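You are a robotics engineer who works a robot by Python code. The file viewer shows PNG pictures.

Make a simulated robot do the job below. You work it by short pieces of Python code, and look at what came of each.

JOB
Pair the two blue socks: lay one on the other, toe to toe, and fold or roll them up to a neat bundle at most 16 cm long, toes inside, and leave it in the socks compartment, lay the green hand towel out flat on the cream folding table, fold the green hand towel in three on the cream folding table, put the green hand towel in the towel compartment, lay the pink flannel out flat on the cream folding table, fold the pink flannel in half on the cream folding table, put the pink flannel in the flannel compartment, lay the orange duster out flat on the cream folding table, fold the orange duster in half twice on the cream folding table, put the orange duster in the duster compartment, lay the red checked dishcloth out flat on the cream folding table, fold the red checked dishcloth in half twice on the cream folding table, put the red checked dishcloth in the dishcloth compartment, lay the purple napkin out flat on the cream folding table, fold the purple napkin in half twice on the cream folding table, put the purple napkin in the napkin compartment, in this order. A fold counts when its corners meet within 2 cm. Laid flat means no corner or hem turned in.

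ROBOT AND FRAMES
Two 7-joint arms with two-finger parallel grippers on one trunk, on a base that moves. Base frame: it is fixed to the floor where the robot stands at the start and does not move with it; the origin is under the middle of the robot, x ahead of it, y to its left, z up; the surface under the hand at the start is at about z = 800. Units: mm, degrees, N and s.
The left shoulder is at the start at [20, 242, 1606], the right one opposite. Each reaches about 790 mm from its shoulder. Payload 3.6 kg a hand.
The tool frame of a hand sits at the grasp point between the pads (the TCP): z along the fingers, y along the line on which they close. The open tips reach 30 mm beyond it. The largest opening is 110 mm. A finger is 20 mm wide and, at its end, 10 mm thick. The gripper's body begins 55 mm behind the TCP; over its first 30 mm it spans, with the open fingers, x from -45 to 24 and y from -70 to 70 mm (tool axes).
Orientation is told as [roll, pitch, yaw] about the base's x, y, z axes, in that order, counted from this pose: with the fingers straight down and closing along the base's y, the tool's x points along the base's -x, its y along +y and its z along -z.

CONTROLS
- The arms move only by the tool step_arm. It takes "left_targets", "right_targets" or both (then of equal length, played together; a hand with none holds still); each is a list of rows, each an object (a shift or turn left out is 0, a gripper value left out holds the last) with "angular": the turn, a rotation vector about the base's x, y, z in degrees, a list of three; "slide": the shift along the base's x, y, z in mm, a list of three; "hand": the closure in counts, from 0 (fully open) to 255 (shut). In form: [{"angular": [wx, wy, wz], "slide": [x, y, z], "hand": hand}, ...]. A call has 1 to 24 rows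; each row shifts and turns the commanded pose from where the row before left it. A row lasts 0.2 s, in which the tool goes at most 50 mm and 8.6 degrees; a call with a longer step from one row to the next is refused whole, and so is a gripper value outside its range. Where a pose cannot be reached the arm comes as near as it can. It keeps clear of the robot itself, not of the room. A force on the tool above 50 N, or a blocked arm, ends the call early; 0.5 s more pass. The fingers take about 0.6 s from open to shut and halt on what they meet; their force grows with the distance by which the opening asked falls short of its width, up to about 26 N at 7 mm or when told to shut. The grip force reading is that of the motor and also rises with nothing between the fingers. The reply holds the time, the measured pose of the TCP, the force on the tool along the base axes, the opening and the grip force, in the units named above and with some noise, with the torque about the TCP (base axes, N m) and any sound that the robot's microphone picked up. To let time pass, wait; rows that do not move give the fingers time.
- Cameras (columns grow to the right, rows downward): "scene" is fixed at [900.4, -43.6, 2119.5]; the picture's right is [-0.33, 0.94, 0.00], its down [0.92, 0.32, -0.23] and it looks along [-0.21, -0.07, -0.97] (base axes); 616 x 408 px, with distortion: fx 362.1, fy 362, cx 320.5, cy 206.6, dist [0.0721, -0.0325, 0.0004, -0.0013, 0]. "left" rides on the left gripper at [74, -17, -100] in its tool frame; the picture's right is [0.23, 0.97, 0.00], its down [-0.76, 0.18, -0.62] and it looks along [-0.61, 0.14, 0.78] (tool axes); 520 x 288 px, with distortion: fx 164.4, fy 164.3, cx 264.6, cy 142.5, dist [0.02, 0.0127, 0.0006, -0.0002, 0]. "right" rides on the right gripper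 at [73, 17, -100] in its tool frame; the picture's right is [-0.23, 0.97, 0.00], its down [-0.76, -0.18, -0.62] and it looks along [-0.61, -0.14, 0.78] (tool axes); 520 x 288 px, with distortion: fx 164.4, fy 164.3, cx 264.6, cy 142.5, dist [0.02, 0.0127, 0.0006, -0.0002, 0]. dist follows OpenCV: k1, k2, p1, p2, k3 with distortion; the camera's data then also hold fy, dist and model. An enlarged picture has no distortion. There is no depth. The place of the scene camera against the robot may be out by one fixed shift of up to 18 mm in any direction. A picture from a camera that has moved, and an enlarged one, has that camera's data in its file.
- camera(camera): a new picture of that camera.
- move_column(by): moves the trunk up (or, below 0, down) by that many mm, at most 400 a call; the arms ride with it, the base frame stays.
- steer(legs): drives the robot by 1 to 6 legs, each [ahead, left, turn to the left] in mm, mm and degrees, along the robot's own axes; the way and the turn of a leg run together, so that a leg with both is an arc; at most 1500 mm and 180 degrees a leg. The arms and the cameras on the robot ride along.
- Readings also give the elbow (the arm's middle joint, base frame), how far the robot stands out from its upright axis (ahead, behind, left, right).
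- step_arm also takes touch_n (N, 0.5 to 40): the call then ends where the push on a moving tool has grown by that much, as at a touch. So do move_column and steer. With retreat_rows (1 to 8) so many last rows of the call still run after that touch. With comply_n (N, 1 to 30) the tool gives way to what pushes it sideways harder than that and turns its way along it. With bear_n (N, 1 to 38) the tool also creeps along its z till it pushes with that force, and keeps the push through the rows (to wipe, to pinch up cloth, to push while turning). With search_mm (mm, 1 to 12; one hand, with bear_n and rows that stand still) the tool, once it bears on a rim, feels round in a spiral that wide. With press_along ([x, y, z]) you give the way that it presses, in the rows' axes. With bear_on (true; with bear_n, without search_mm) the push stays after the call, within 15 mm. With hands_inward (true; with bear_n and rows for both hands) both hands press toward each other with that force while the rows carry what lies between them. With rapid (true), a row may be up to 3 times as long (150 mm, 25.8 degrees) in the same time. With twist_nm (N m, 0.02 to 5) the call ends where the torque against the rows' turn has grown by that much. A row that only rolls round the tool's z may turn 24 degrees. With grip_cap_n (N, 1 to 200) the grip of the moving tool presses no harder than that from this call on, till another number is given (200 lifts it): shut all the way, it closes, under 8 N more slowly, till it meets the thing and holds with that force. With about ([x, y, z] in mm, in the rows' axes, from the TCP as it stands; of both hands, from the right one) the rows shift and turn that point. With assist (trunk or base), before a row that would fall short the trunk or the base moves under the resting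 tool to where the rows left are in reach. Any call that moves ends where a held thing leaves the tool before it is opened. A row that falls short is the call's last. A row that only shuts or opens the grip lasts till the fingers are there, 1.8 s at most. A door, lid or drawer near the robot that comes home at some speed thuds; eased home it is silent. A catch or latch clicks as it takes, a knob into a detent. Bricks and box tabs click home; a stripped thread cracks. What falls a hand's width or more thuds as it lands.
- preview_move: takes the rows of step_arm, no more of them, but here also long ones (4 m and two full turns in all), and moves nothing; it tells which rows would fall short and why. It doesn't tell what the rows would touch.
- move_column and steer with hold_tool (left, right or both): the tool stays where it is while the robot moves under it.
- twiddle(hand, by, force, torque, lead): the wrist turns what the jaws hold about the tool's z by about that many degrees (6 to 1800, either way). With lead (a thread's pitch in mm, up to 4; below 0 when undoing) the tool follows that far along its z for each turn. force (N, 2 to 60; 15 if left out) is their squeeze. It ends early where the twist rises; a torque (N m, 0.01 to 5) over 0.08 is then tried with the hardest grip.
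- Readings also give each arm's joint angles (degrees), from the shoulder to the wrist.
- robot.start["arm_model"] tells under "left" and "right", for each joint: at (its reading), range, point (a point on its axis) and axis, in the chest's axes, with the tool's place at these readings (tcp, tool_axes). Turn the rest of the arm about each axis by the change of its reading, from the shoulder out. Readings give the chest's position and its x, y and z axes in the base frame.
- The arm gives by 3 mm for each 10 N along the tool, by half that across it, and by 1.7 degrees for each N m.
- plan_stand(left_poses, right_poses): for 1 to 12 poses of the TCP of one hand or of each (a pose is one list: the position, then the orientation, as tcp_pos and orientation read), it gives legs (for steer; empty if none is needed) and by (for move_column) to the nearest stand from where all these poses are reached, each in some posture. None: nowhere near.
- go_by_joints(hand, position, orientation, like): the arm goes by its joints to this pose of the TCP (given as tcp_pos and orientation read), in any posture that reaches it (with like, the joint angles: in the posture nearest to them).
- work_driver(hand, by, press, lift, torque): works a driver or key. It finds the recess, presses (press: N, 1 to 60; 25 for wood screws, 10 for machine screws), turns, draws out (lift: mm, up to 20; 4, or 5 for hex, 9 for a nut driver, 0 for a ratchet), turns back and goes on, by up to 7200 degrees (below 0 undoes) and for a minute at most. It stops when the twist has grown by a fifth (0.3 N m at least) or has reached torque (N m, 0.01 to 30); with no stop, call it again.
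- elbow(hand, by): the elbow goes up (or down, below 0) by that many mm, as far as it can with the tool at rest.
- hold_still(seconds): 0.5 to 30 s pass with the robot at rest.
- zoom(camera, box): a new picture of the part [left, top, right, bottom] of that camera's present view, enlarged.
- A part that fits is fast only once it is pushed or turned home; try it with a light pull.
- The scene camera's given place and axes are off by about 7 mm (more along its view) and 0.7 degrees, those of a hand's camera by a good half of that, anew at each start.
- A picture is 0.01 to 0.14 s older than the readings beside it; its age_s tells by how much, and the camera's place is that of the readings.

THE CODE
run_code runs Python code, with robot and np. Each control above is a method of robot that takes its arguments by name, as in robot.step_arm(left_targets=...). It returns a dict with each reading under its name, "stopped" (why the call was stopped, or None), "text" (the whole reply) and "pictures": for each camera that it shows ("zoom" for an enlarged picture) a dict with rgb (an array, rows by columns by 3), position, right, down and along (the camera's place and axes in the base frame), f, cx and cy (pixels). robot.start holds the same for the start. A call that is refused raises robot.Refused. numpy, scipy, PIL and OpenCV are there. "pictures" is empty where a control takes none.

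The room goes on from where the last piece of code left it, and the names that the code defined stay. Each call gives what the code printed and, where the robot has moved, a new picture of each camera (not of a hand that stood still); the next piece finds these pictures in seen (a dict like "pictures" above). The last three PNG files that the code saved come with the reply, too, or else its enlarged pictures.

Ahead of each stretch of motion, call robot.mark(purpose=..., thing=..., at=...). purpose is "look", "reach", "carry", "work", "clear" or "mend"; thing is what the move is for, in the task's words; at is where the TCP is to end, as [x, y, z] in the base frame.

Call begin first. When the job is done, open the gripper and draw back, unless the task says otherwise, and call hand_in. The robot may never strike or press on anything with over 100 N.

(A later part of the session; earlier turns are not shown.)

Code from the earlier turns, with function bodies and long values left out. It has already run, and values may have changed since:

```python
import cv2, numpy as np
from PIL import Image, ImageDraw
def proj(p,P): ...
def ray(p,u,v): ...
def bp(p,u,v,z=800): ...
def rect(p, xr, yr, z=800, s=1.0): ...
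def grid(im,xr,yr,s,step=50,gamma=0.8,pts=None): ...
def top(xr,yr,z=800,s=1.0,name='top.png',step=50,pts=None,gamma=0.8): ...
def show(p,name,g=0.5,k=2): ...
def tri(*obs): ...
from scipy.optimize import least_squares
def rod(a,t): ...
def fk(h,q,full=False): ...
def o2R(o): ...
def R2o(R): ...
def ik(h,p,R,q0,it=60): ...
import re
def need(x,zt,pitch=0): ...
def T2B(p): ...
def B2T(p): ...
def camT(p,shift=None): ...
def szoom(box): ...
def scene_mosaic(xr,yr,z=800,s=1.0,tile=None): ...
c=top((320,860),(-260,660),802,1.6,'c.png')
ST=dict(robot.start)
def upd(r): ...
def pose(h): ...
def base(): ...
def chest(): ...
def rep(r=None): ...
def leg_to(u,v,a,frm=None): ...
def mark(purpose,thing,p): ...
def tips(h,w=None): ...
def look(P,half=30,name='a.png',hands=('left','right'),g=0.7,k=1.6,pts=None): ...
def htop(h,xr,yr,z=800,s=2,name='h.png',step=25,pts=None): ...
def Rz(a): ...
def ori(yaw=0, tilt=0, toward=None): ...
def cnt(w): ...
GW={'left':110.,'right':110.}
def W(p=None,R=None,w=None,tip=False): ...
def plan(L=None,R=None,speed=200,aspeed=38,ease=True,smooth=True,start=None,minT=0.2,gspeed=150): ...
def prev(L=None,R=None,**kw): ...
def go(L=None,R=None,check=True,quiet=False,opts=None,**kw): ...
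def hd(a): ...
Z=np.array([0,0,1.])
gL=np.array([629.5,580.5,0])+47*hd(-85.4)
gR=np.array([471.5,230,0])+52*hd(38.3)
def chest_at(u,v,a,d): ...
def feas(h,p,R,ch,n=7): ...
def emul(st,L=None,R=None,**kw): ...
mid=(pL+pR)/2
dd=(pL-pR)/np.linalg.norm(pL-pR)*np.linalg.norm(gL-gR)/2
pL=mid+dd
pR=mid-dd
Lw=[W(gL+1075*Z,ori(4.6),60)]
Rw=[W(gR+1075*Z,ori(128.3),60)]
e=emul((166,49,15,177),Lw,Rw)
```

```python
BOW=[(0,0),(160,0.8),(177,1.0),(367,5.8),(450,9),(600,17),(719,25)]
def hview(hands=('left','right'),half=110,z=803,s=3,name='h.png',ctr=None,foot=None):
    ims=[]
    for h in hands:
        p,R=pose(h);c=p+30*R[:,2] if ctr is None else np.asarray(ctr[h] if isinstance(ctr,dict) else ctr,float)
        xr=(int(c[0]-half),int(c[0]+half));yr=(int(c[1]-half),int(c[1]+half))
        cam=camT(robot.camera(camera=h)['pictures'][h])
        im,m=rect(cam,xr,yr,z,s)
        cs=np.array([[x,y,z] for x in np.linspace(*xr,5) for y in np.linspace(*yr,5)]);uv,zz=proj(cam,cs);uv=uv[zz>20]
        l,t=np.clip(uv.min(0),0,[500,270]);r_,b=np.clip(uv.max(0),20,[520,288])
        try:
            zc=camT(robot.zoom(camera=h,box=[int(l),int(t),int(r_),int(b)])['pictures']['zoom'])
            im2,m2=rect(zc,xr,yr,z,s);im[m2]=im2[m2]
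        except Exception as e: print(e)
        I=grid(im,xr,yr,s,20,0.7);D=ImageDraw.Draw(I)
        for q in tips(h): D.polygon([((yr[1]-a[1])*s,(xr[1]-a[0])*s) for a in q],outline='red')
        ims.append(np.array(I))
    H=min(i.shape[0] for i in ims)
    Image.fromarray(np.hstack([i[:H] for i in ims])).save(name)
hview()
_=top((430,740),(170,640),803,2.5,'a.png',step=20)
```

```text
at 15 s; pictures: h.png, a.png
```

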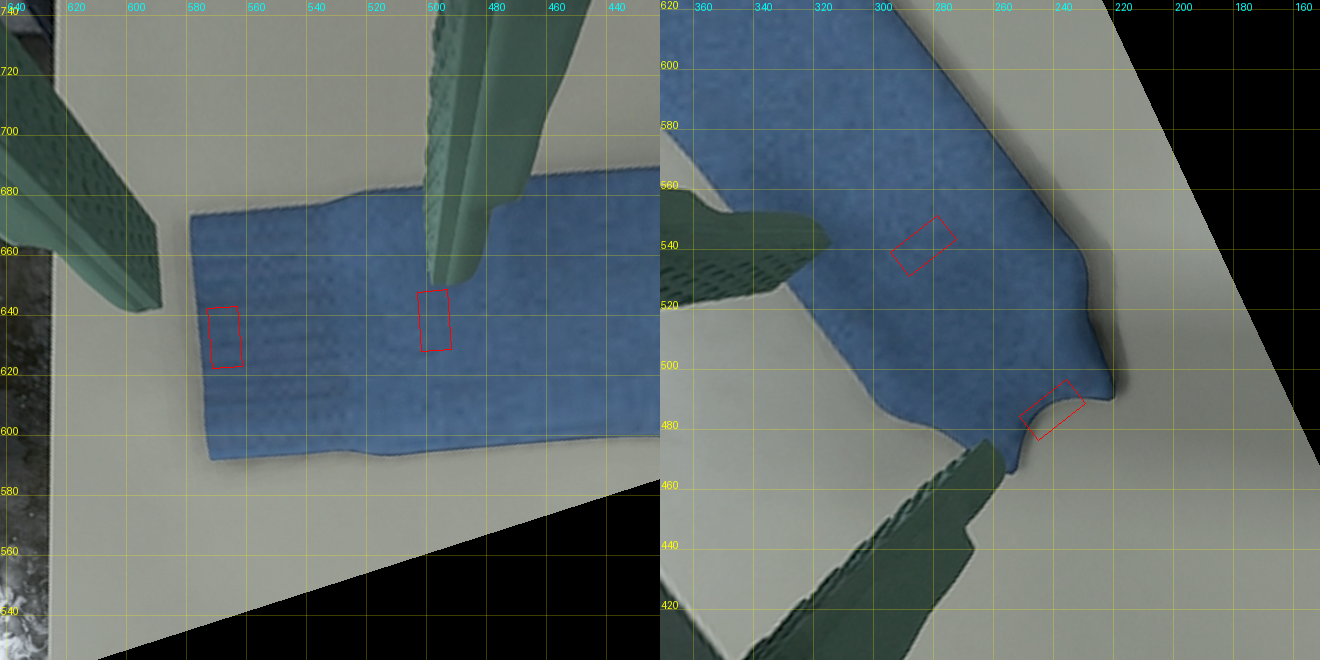

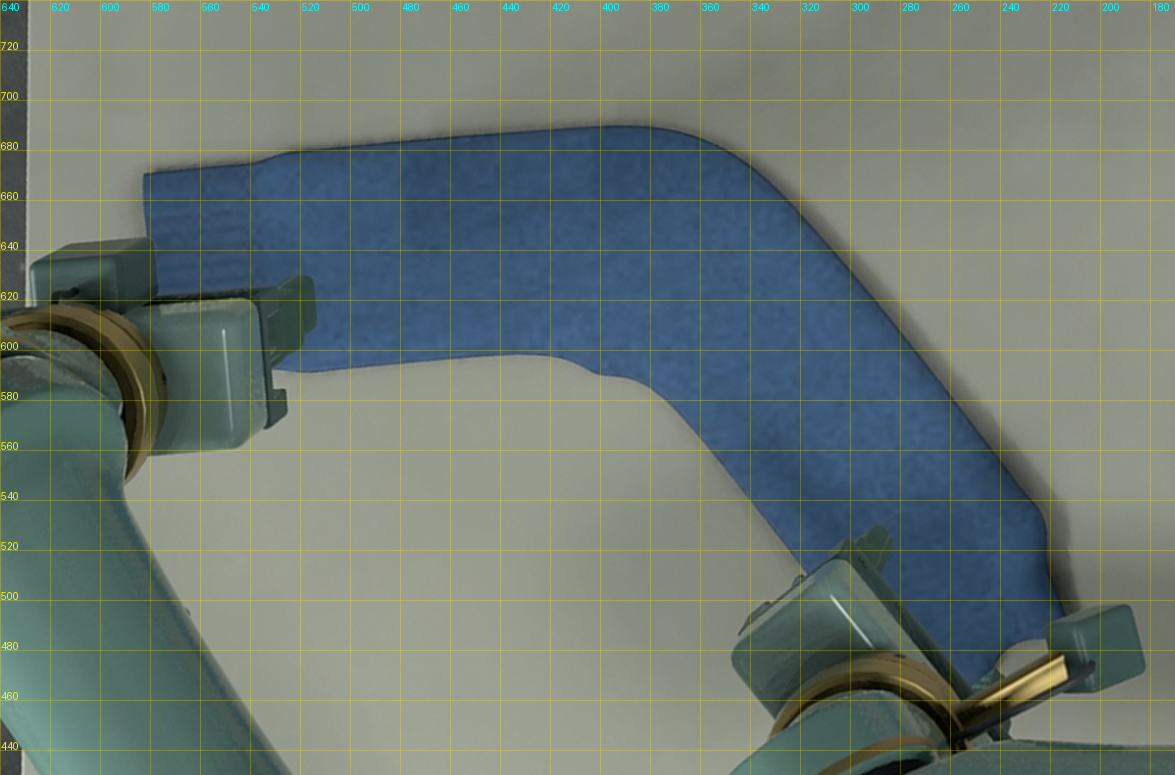

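```python
gL2=gL+np.array([0,-3,0]);gR2=gR+8*hd(38.3)+np.array([1,1,0])
r=go([W(gL2+846*Z,ori(4.6))],[W(gR2+846*Z,ori(128.3))],speed=100,quiet=True)
r=go([W(gL2+822*Z)],[W(gR2+822*Z)],speed=15,ease=False,opts=dict(touch_n=2.5))
```

```text
STOPPED: stopped in row 7 (left hand): the force on the tool changed by as much as was asked; the commanded pose now lies on the row's line, as far along as the tool got
  > left joints allow a turn about the tool's z of: [200.0, -190.0]
  > right joints allow a turn about the tool's z of: [40.0, -160.0]
  > stopped in row 7 (left hand): the force on the tool changed by as much as was asked; the commanded pose now lies on the row's line, as far along as the tool got
L [632.3 530.2 834.4] [ 0.  -0.2  4.3] w 60.0 gf 0.1 F [0.6 0.1 0.6] elb [ 366.  410. 1032.] q [  49   11    1   51   46 -115   20]
R [520.8 267.9 833.1] [  0.2  -0.3 128.2] w 59.5 gf 0.1 F [-0.1 -0.1  0.5] elb [ 455.  -12. 1023.] q [  48  -15  -66   63   70 -116   -9]
t 19.0 base [168.7  46.6  15.1] chest [ 205.2   55.6 1238.9] bow 5.8 [-352.0, 411.0] [629.0, 322.0, 406.0, 307.0]
at 19 s; pictures: scene, right, left
```

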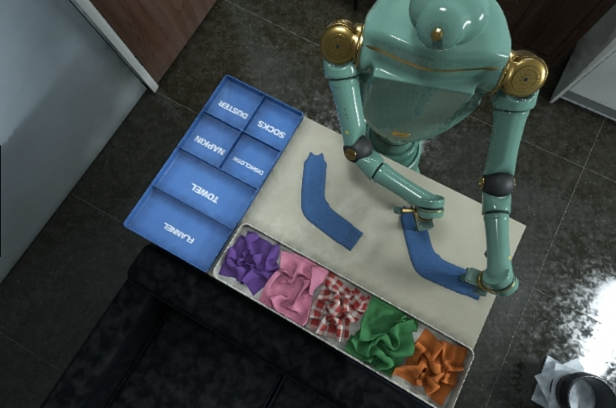

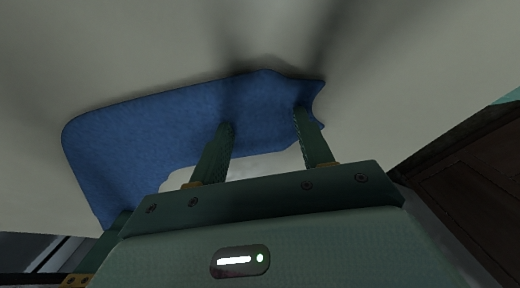

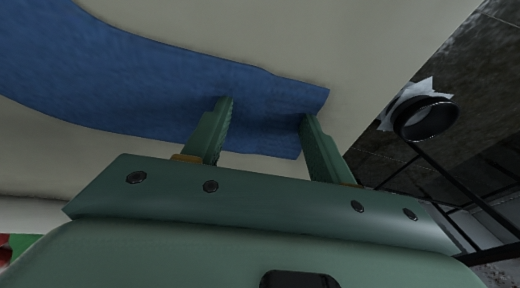

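```python
def pinch(hands=('left','right'),n=7,pre=4,rows=10,quiet=False,w_end=0):
    a={}
    for h in hands:
        w0=GW[h]
        a[h+'_targets']=[{'hand':cnt(w0)} for i in range(pre)]+[{'hand':cnt(w0+(w_end-w0)*(i+1)/rows)} for i in range(rows)]+[{'hand':cnt(w_end)}]
        GW[h]=w_end
    r=upd(robot.step_arm(**a,bear_n=n))
    if not quiet or r['stopped']: rep(r)
    return r
def rep(r=None):
    if r is not None and r.get('stopped'): print('STOPPED:',r['stopped'])
    if r is not None:
        for l in r['text'].split('\n'):
            if not re.match(r'(time_s|left_|right_|trunk travel|robot x|stands out|chest |at \d|left joints allow|right joints allow|stopped in)',l): print('  >',l)
    for h in('left','right'):
        p,R=pose(h)
        print(h[0].upper(),p,R2o(R),'w',ST[h+'_grip_width'],'gf',ST[h+'_gripper_force'],'F',B2T(ST[h+'_contact_force']),'elb',B2T(ST[h+'_elbow']).round(),'q',np.round(ST[h+'_joint angles']).astype(int))
    c,Rc=chest();print('t',ST['time_s'],'base',base(),'chest',c,'bow',round(np.degrees(np.arccos(min(1,Rc[2,2]/np.linalg.norm(Rc[:,2])))),1),ST['trunk travel left (down, up)'])
def hz(hands=('left','right'),box=(130,20,400,190),name='h.png',g=0.7,k=1.4):
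    ims=[]
    for h in hands:
        z=robot.zoom(camera=h,box=list(box))['pictures']['zoom']
        I=Image.fromarray((255*(z['rgb']/255.)**g).astype('u1'));ims.append(np.array(I.resize((int(I.width*k),int(I.height*k)),Image.BICUBIC)))
    Image.fromarray(np.hstack(ims)).save(name)
mark('work','blue sock',pose('left')[0])
r=pinch();hz()
```

```text
L [632.1 530.1 832.8] [-0.  -0.4  4.8] w 6.9 gf 7.2 F [-2.3 -2.5  7.8] elb [ 368.  413. 1034.] q [  49   11    1   50   46 -115   20]
R [520.  269.  832.2] [ -0.3  -0.5 128.7] w 4.1 gf 26.0 F [1.2 2.5 6.6] elb [ 455.  -12. 1023.] q [  47  -15  -66   63   70 -115  -10]
t 27.1 base [168.7  46.6  15.1] chest [ 205.    56.8 1238.2] bow 6.0 [-352.0, 411.0]
at 27 s; pictures: scene, right, left, h.png
```

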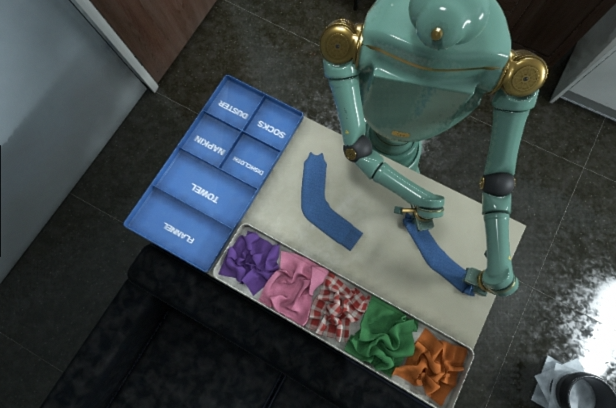

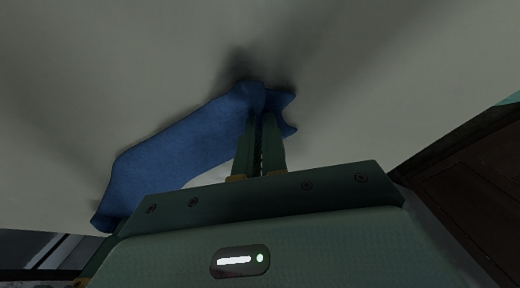

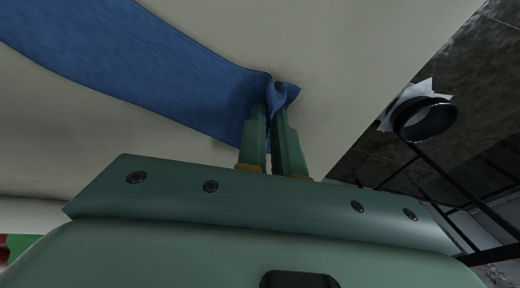

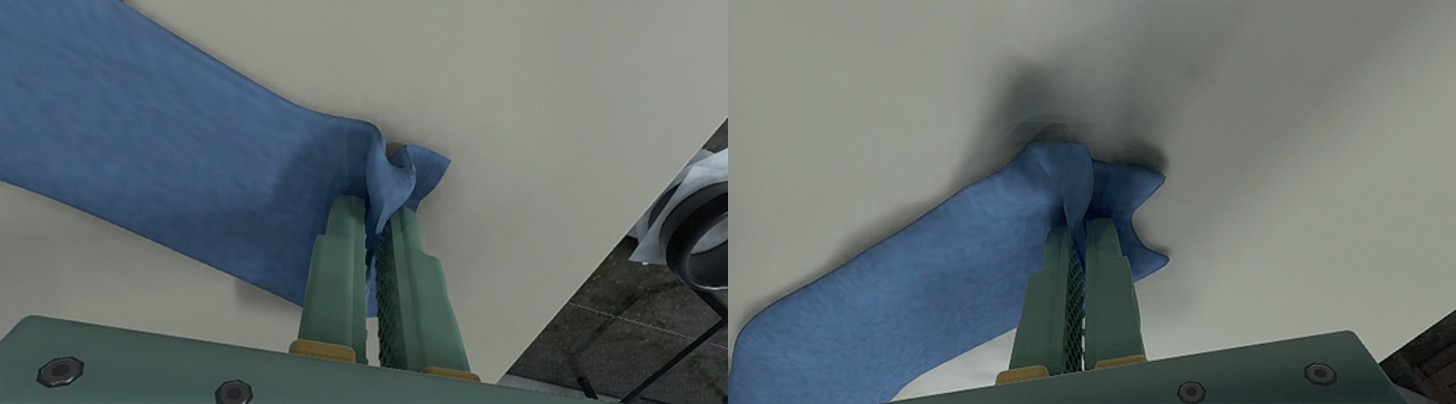

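```python
hL=pose('left')[0]*[1,1,0]+27*hd(-85.4);hR=pose('right')[0]*[1,1,0]+27*hd(38.3)
print(hL,hR,np.linalg.norm(hL-hR))
mark('carry','blue sock',[690,60,835])
r=go([W(hL+880*Z),W(hL+[15,-10,985])],[W(hR+880*Z),W(hR+[15,-10,985])],speed=120)
hz()
_=top((430,780),(150,640),900,2,'a.png',step=50)
```

```text
[634.3 503.2   0. ] [541.2 285.8   0. ] 236.5572000254348
L [646.6 493.8 983.2] [ 0.  -0.3  4.8] w 5.7 gf 2.4 F [0.7 0.5 0.9] elb [ 415.  354. 1068.] q [  58   -4   19   69   51 -160   42]
R [556.6 276.2 981.9] [  0.1  -0.4 128.7] w 4.0 gf 26.2 F [ 0.8 -0.2  0.3] elb [ 523.   -4. 1113.] q [  69  -14  -67   69  103 -133    8]
t 29.2 base [168.7  46.6  15.1] chest [ 205.5   56.4 1240. ] bow 6.0 [-352.0, 411.0]
at 29 s; pictures: scene, right, left, h.png, a.png
```

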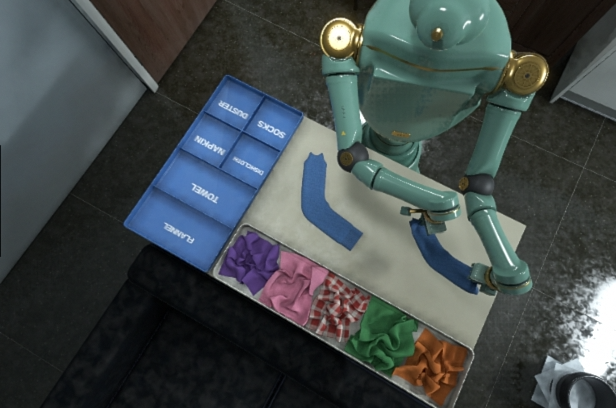

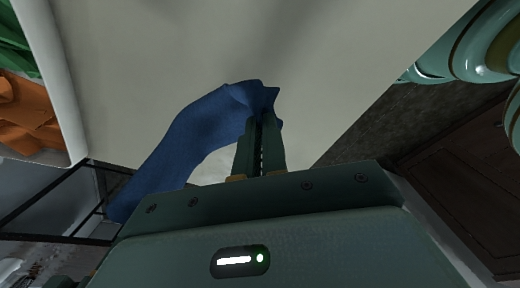

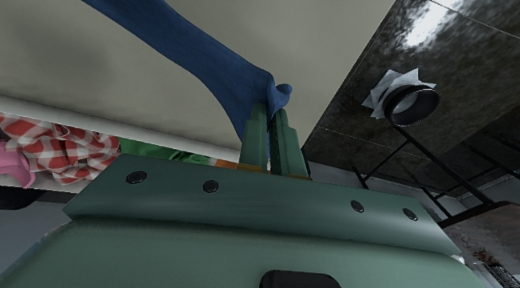

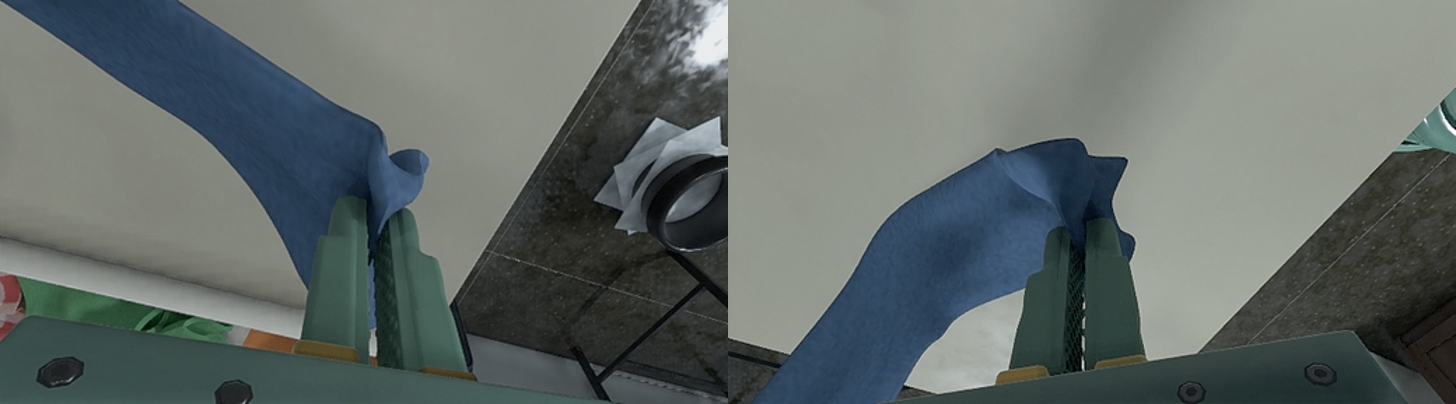

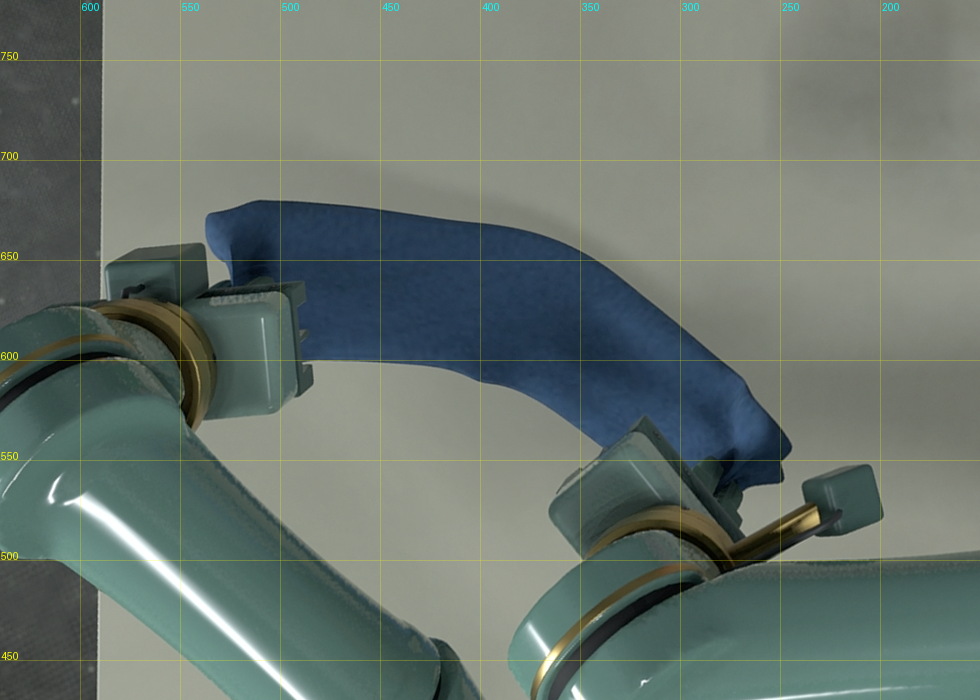

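```python
from scipy.spatial import cKDTree
def px2T(c,xr,yr,s): c=np.asarray(c,float);return np.stack([xr[1]-c[...,1]/s,yr[1]-c[...,0]/s],-1)
cc=c.astype(float);m=((cc[...,2]-cc[...,0])>30).astype('u1')
cs=sorted(cv2.findContours(m,cv2.RETR_EXTERNAL,cv2.CHAIN_APPROX_NONE)[0],key=cv2.contourArea)[-2:]
cs=[px2T(k[:,0],(320,860),(-260,660),1.6) for k in cs];cs.sort(key=lambda k:-k[:,1].mean());CA,CB=cs
tree=cKDTree(CB)
def tf(x,P): return (P-CA.mean(0))@Rz(x[2])[:2,:2].T+x[:2]
sol=least_squares(lambda x:tree.query(tf(x,CA))[0],[*CB.mean(0),-14]);print(sol.x,np.sqrt(np.mean(sol.fun**2)))
qL=np.r_[tf(sol.x,hL[:2]),0];qR=np.r_[tf(sol.x,hR[:2]),0];da=sol.x[2];print(qL,qR)
nn=np.cross(qL-qR,Z);nn/=np.linalg.norm(nn);print(nn)
Ls=[W(qL+45*nn+965*Z,ori(4.6+da))];Rs=[W(qR+45*nn+965*Z,ori(128.3+da))]
for th in (50,30,12):
    o=102*(1-np.cos(np.radians(th)))*nn+(838+102*np.sin(np.radians(th)))*Z
    Ls.append(W(qL+o));Rs.append(W(qR+o))
for st in ((166,0,-3,367),(166,-20,-5,367),(166,-40,-5,367),(166,-40,0,367)): print(st,emul(st,Ls,Rs))
```

```text
[615.6 -44.6 -14.4] 1.0995497612870488
[676.8  48.1   0. ] [ 532.7 -139.5    0. ]
[ 0.8 -0.6  0. ]
(166, 0, -3, 367) left hand would fall short: row 5, 6, 8, 9 (row 5: joint 2, 6 at its end (1 is at the shoulder); short by 21.0 mm and 0.0 degrees;
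(166, -20, -5, 367) left hand would fall short: row 4, 5, 6, 7, 8 (row 4: joint 2, 6 at its end (1 is at the shoulder); short by 18.0 mm and 0.0 degre
(166, -40, -5, 367) left hand would fall short: row 4, 5, 6, 7, 8 (row 4: joint 2, 6 at its end (1 is at the shoulder); short by 10.0 mm and 0.0 degre
(166, -40, 0, 367) left hand would fall short: row 5, 6, 8 (row 5: joint 2, 6 at its end (1 is at the shoulder); short by 31.0 mm and 0.0 degrees; th
at 29 s; pictures: scene
```

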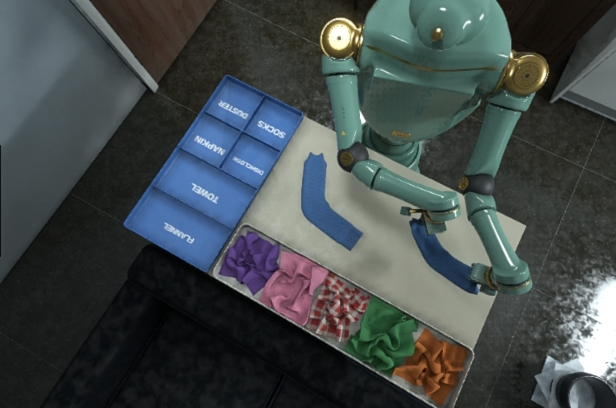

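```python
for st in ((166,-100,-3,367),(166,-130,-3,367),(166,-130,0,367),(166,-160,0,367)): print(st,emul(st,Ls,Rs))
```

```text
(166, -100, -3, 367) left hand would fall short: row 4, 5, 6 (row 4: joint 2, 6 at its end (1 is at the shoulder); short by 11.0 mm and 0.0 degrees; th
(166, -130, -3, 367) left hand would fall short: row 4, 5 (row 4: joint 2, 6 at its end (1 is at the shoulder); short by 24.0 mm and 1.0 degrees; the l
(166, -130, 0, 367) left hand would fall short: row 4, 5, 6 (row 4: joint 2, 6 at its end (1 is at the shoulder); short by 10.0 mm and 0.0 degrees; th
(166, -160, 0, 367) left hand would fall short: row 4, 5 (row 4: joint 2, 6 at its end (1 is at the shoulder); short by 10.0 mm and 0.0 degrees; the l
at 29 s; pictures: scene
```

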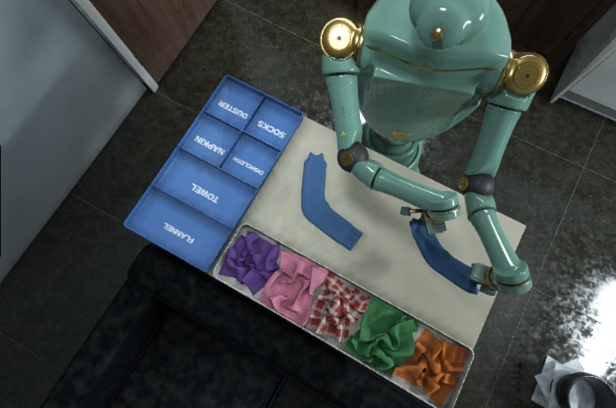

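```python
Ls[0]=W(qL+42*nn+930*Z,ori(4.6+da));Rs[0]=W(qR+42*nn+930*Z,ori(128.3+da))
for st in ((166,-100,-3,367),(166,-130,-3,367),(166,-130,0,367),(166,-160,0,367),(150,-160,-2,367),(166,-160,-5,367)): print(st,emul(st,Ls,Rs))
```

```text
(166, -100, -3, 367) left hand would fall short: row 5, 6 (row 5: the arm would meet the robot's body; short by 20.0 mm and 1.0 degrees; the last pose 
(166, -130, -3, 367) left hand would fall short: row 5 (row 5: the arm would meet the robot's body; short by 19.0 mm and 1.0 degrees; the last pose is 
(166, -130, 0, 367) left hand would fall short: row 5 (row 5: the arm would meet the robot's body; short by 9.0 mm and 0.0 degrees; the last pose is i
(166, -160, 0, 367) ok
(150, -160, -2, 367) ok
(166, -160, -5, 367) left hand would fall short: row 4 (row 4: the arm would meet the robot's body; short by 7.0 mm and 0.0 degrees; another posture of
at 29 s; pictures: scene
```

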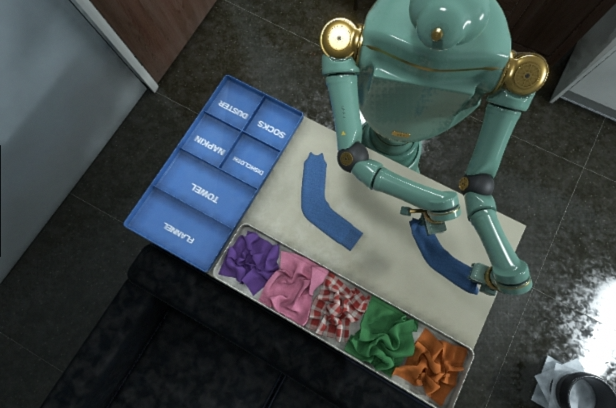

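```python
r=upd(robot.steer(legs=[leg_to(160,-160,0)]));rep(r)
out,_=plan(Ls[:1],Rs[:1],speed=120)
print(prev(Ls[:1],Rs[:1],speed=120))
for k in out:
    for row in out[k]: row['hand']=255
if 'short' not in prev(Ls[:1],Rs[:1],speed=120)[1]:
    r=upd(robot.step_arm(**out));rep(r)
_=top((400,780),(-260,200),803,2.5,'a.png',step=20)
hview(half=160,s=2)
```

```text
L [740.  144.5 982.2] [  0.1  -0.1 -10.6] w 5.6 gf 3.1 F [-0.6  0.1  0.2] elb [ 482.   71. 1066.] q [  58   -3   19   69   51 -160   42]
R [595.6 -41.3 980.4] [  0.3  -0.2 113.4] w 4.0 gf 25.7 F [0.1 0.1 0. ] elb [ 487. -300. 1111.] q [  69  -14  -67   69  103 -133    8]
t 31.4 base [ 160.2 -160.2    0.1] chest [ 198.8 -161.6 1239.6] bow 6.0 [-353.0, 410.0]
(7, 'every row is in reach')
L [711.5  24.2 929.7] [  0.   -0.1 -10. ] w 5.6 gf 3.2 F [0.2 0.9 0.3] elb [ 437.   10. 1022.] q [  46  -14    9   76   46 -152   49]
R [ 564.4 -165.3  931.4] [  0.1  -0.3 114.1] w 4.0 gf 26.0 F [ 0.1 -0.2  0.4] elb [ 472. -435. 1058.] q [  59   11  -69   99  105 -134   12]
t 33.7 base [ 160.3 -159.8    0.1] chest [ 198.8 -160.1 1239.9] bow 6.0 [-353.0, 410.0]
at 36 s; pictures: scene, right, left, a.png, h.png
```

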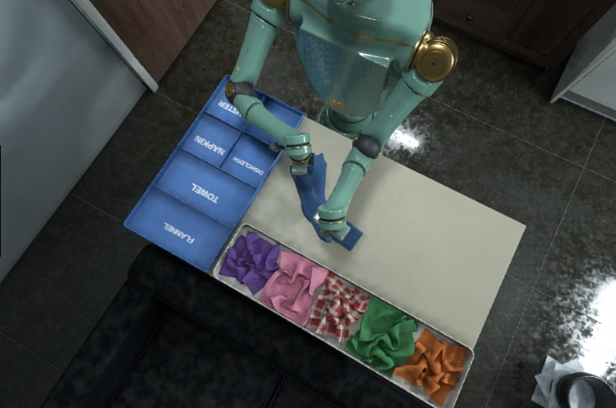

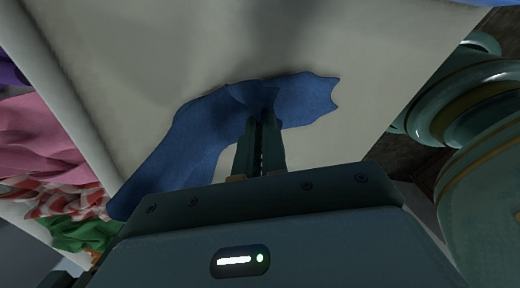

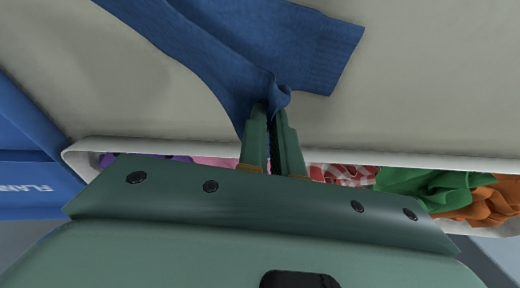

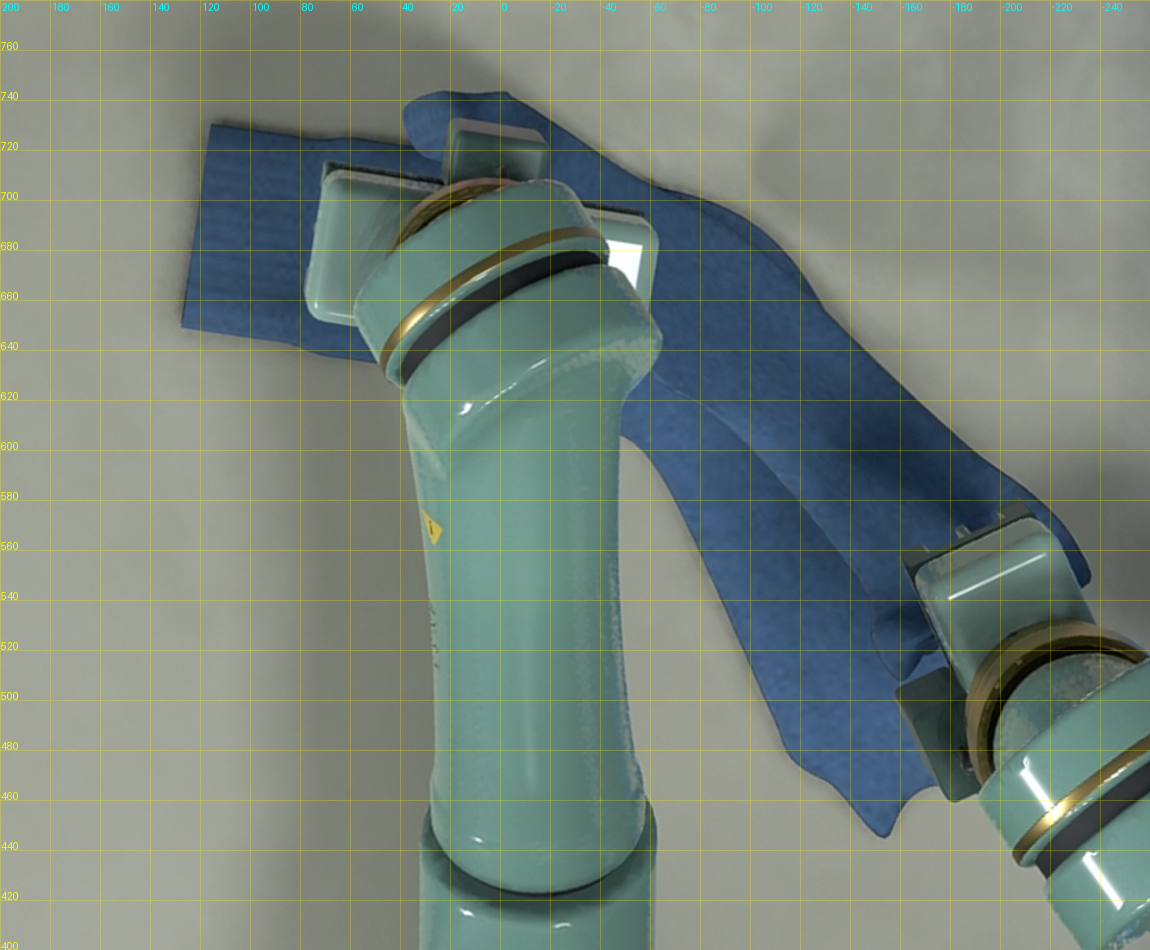

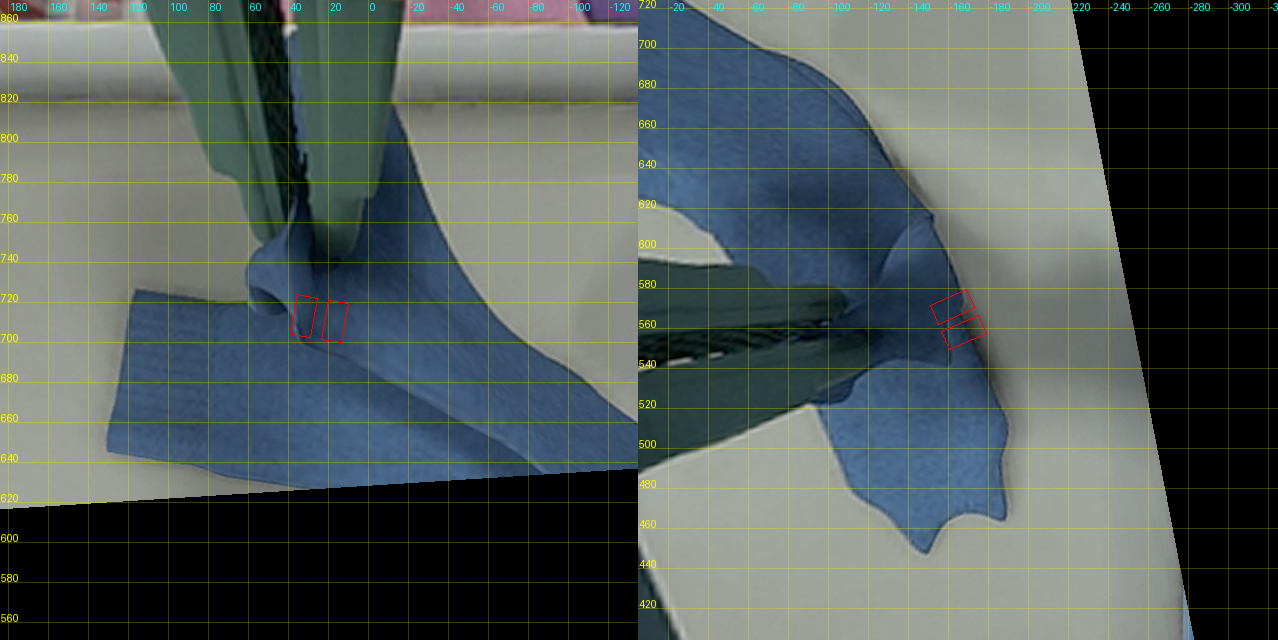

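```python
qL2=qL+[-5,4,0];qR2=qR+[-4,1,0]
Ls=[];Rs=[]
for th in (48,28,12,1):
    o=102*(1-np.cos(np.radians(th)))*nn+(840+102*np.sin(np.radians(th)))*Z
    Ls.append(W(qL2+o));Rs.append(W(qR2+o))
r=go(Ls,Rs,speed=70)
_=top((400,780),(-260,200),805,2.5,'a.png',step=20)
hview(half=130,s=2.6,z=806)
```

```text
L [670.4  51.  841.9] [ 0.   0.  -9.5] w 5.6 gf 2.6 F [-0.4 -0.2  0.7] elb [385.  53. 975.] q [  33   -6    1   80   45 -136   41]
R [ 529.5 -138.2  840.8] [  0.1  -0.3 114.1] w 4.0 gf 25.5 F [-0.8  1.1 -0.3] elb [ 429. -410. 1005.] q [  47    6  -71   93   84 -123    2]
t 38.4 base [ 160.3 -159.8    0.1] chest [ 198.6 -160.1 1239.7] bow 6.0 [-353.0, 410.0]
at 38 s; pictures: scene, right, left, a.png, h.png
```

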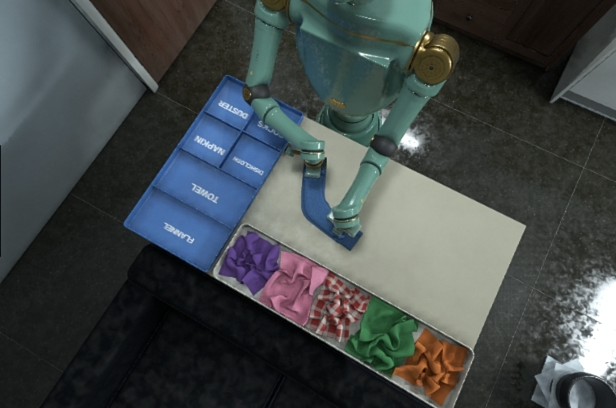

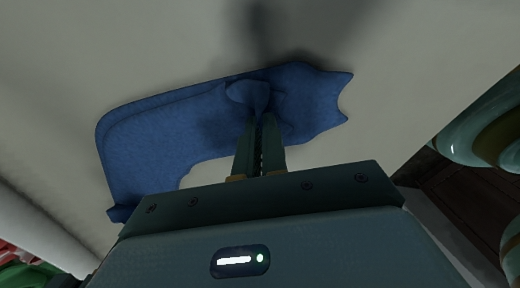

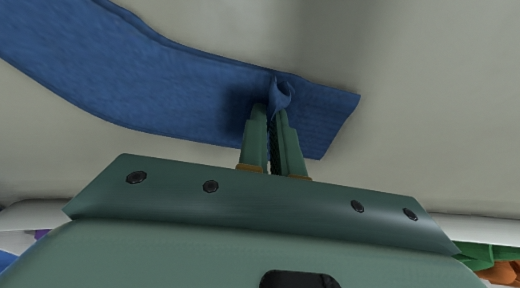

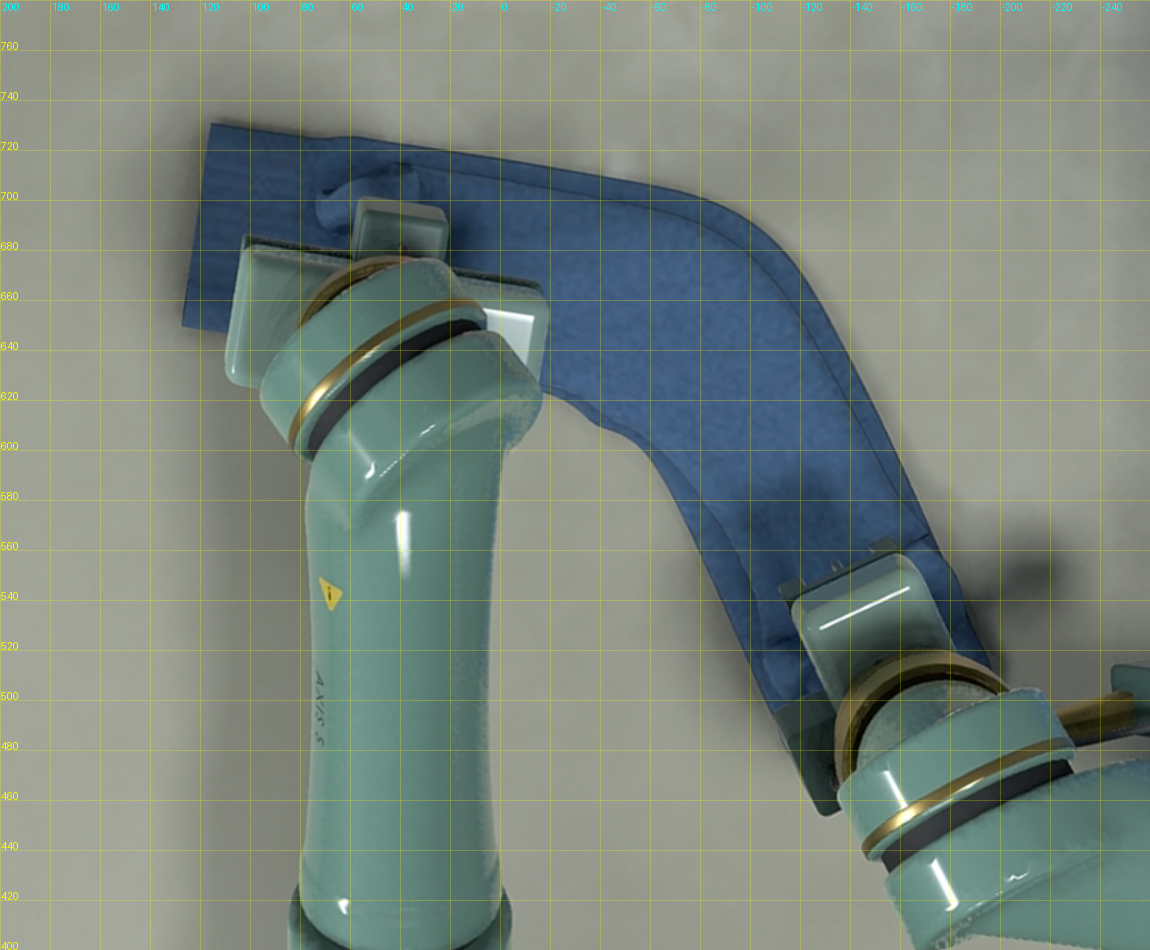

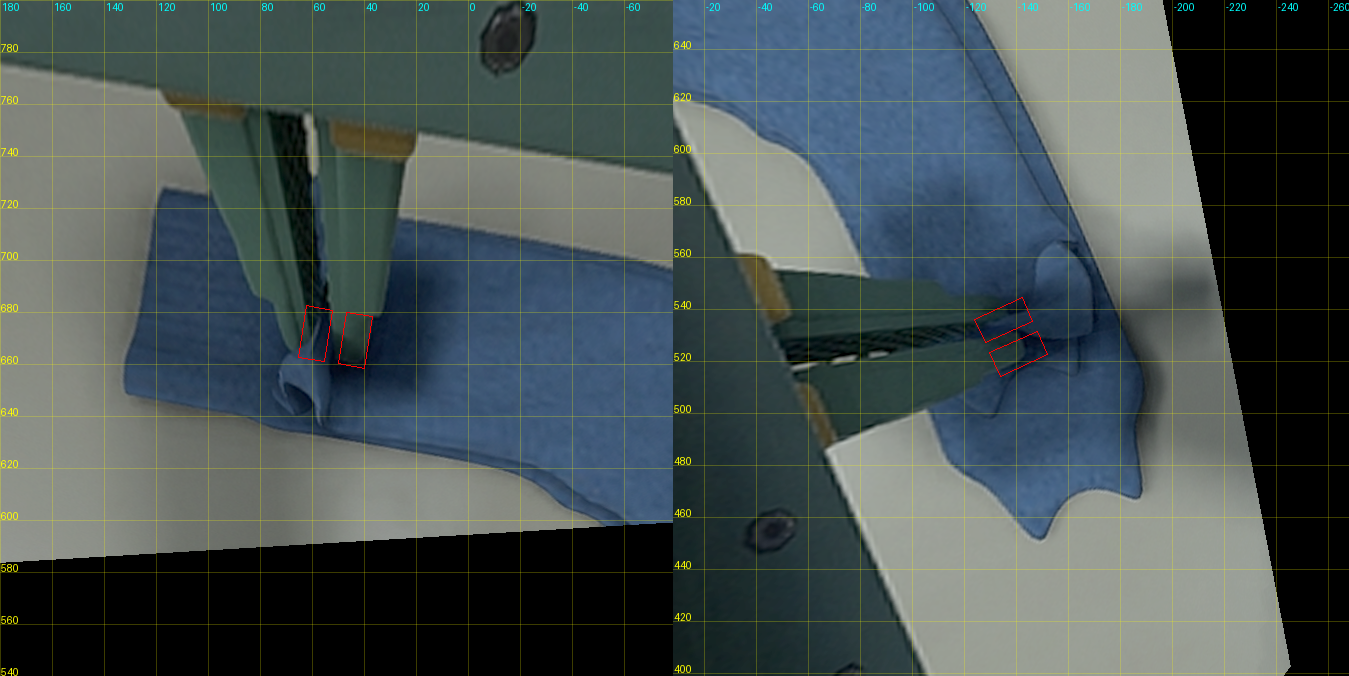

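```python
def unpinch(dirs,w1,n=2,pre=2,rows=8,frac=0.5,quiet=False):
    a={}
    for h,d in dirs.items():
        w0=ST[h+'_grip_width'];s=T2B(np.asarray(d,float)*(w1-w0)*frac/rows)
        a[h+'_targets']=[{} for i in range(pre)]+[{'hand':cnt(w0+(w1-w0)*(i+1)/rows),'slide':[float(x) for x in s]} for i in range(rows)]
        for r_ in a[h+'_targets'][:pre]: r_['slide']=[0,0,0]
        GW[h]=w1
    r=upd(robot.step_arm(**a,**({'bear_n':n} if n else {})))
    if not quiet or r['stopped']: rep(r)
    return r
mark('clear','blue sock',qL2+880*Z)
r=unpinch({'left':hd(80.4),'right':hd(-155.9)},58,n=2,pre=3)
hz()
```

```text
L [676.1  76.3 840.7] [-0.1  0.2 -9.6] w 57.6 gf 0.0 F [ 0.3  0.  -0.3] elb [393.  68. 974.] q [  34   -3    3   78   47 -136   39]
R [ 504.5 -151.   840.1] [ -0.1   0.1 114. ] w 58.2 gf 0.0 F [-0.4 -0.5  0.1] elb [ 423. -425.  999.] q [  45    9  -74   99   84 -125    7]
t 41.1 base [ 160.3 -159.8    0.1] chest [ 198.6 -160.  1239.7] bow 6.0 [-353.0, 410.0]
at 41 s; pictures: scene, right, left, h.png
```

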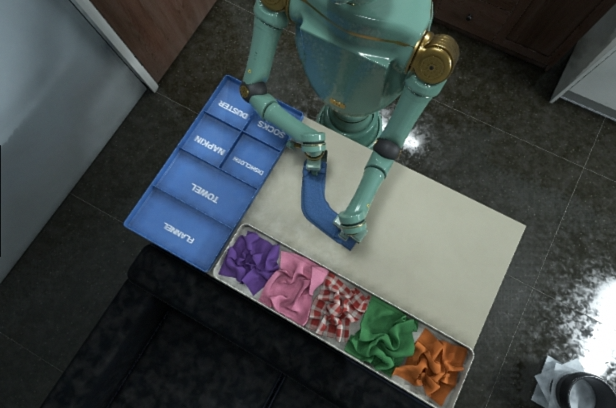

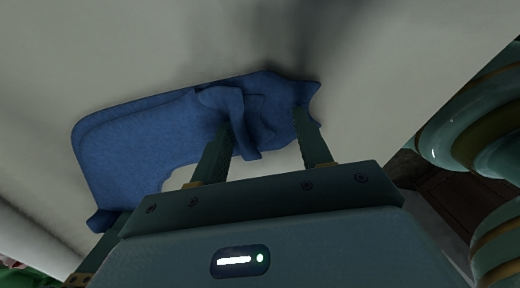

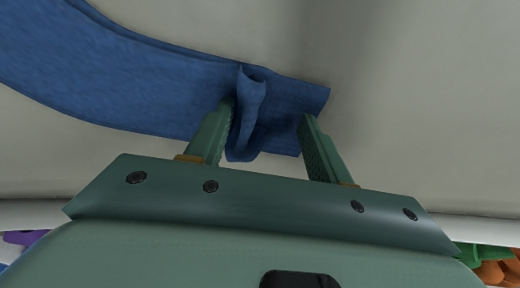

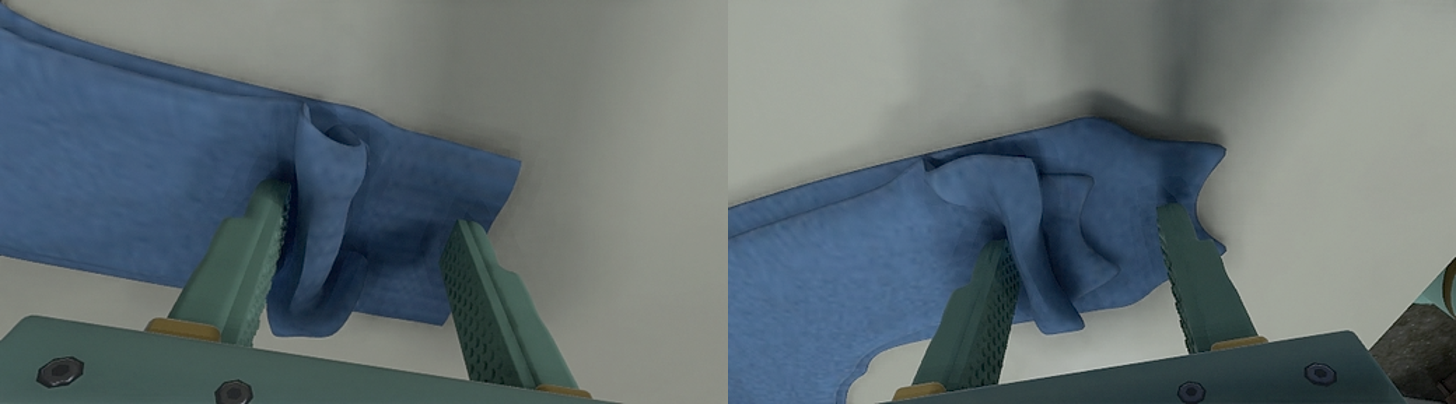

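```python
hview(half=70,s=4.8,z=808)
hz(box=(190,50,350,175),name='a.png',k=1.5,g=0.6)
_=look([680,70,810],22,'b.png',g=0.6)
```

```text
at 41 s; pictures: h.png, a.png, b.png
```

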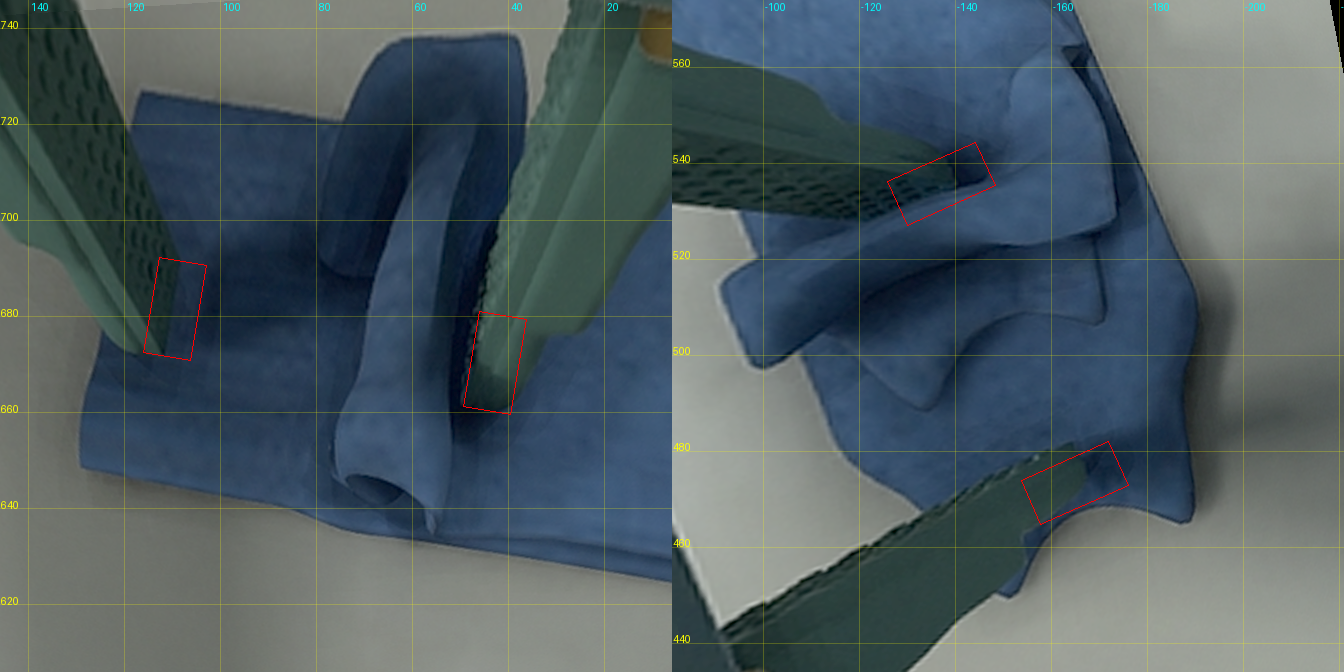

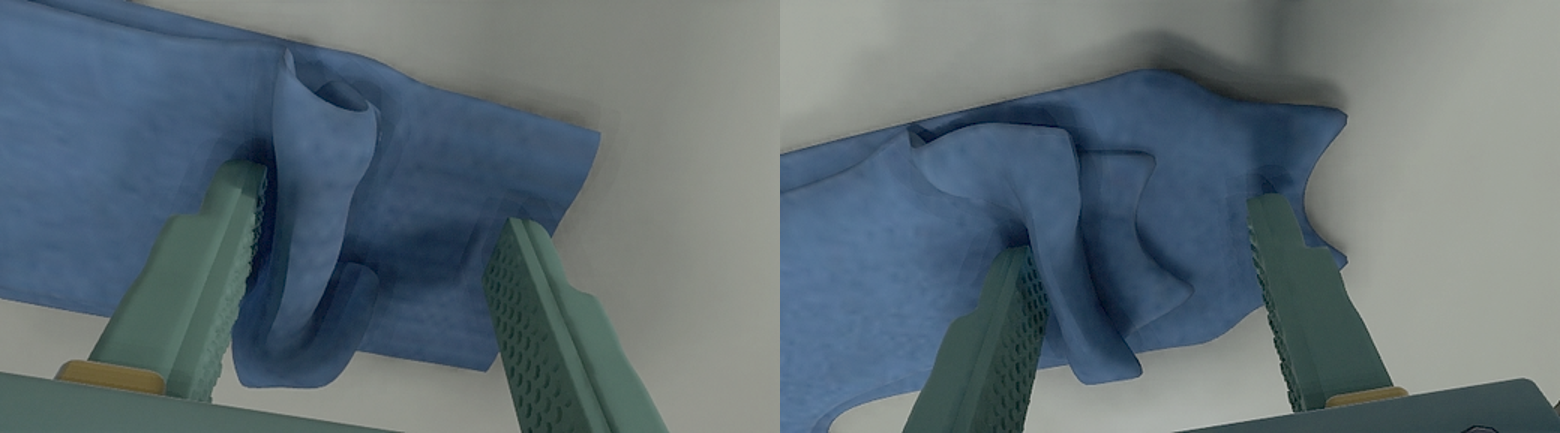

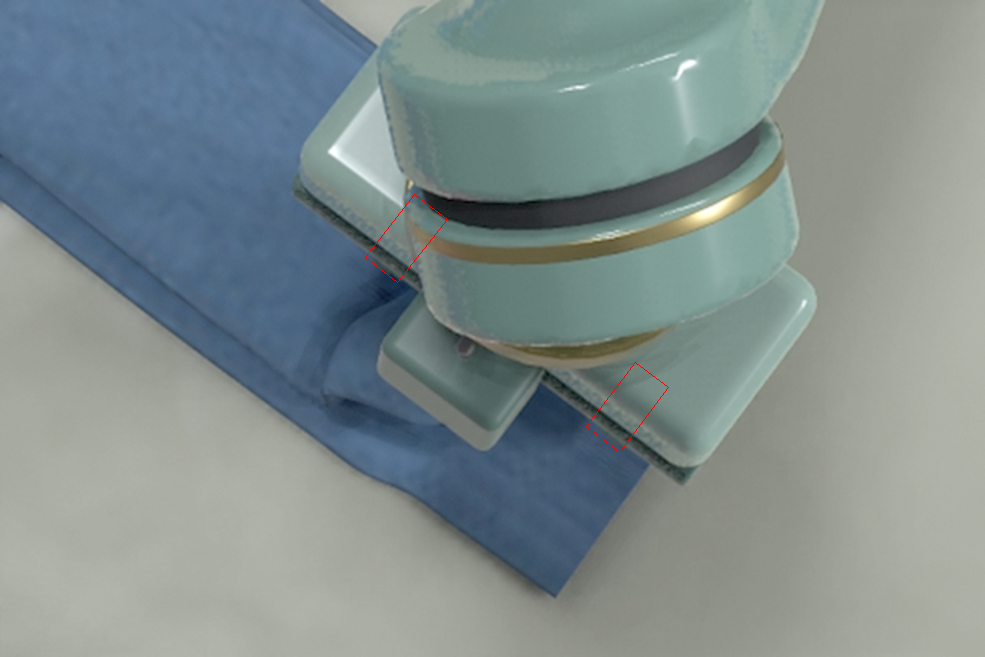

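```python
mark('mend','blue sock',[699,72,837])
aL=np.array([695.7,50,0]);aR=np.array([525,-142,0])
r=go([W(pose('left')[0]+[4,-6,14],None,50),W(aL+855*Z,None,33),W(aL+841*Z)],[W(pose('right')[0]+[5,2,12],None,48),W(aR+852*Z,None,13),W(aR+841*Z)],speed=60,quiet=True)
r=upd(robot.step_arm(left_targets=[{'slide':[0,0,0]}]*7,right_targets=[{'slide':[0,0,0]}]*7,bear_n=5));rep(r)
hz(box=(190,50,350,175),name='a.png',k=1.5,g=0.6)
```

```text
L [696.1  49.9 834.4] [ 0.1  0.1 -9.7] w 32.9 gf 0.0 F [-1.4 -0.1  5.8] elb [407.  61. 989.] q [  38   -4   -1   71   43 -129   39]
R [ 524.3 -140.6  832.7] [ -0.1   0.1 114. ] w 13.3 gf 0.5 F [-0.7 -0.9  5.7] elb [ 426. -411. 1004.] q [  46    7  -72   93   82 -122    2]
t 44.6 base [ 160.3 -159.8    0.1] chest [ 197.2 -159.4 1240.2] bow 6.0 [-353.0, 410.0]
at 45 s; pictures: scene, right, left, a.png
```

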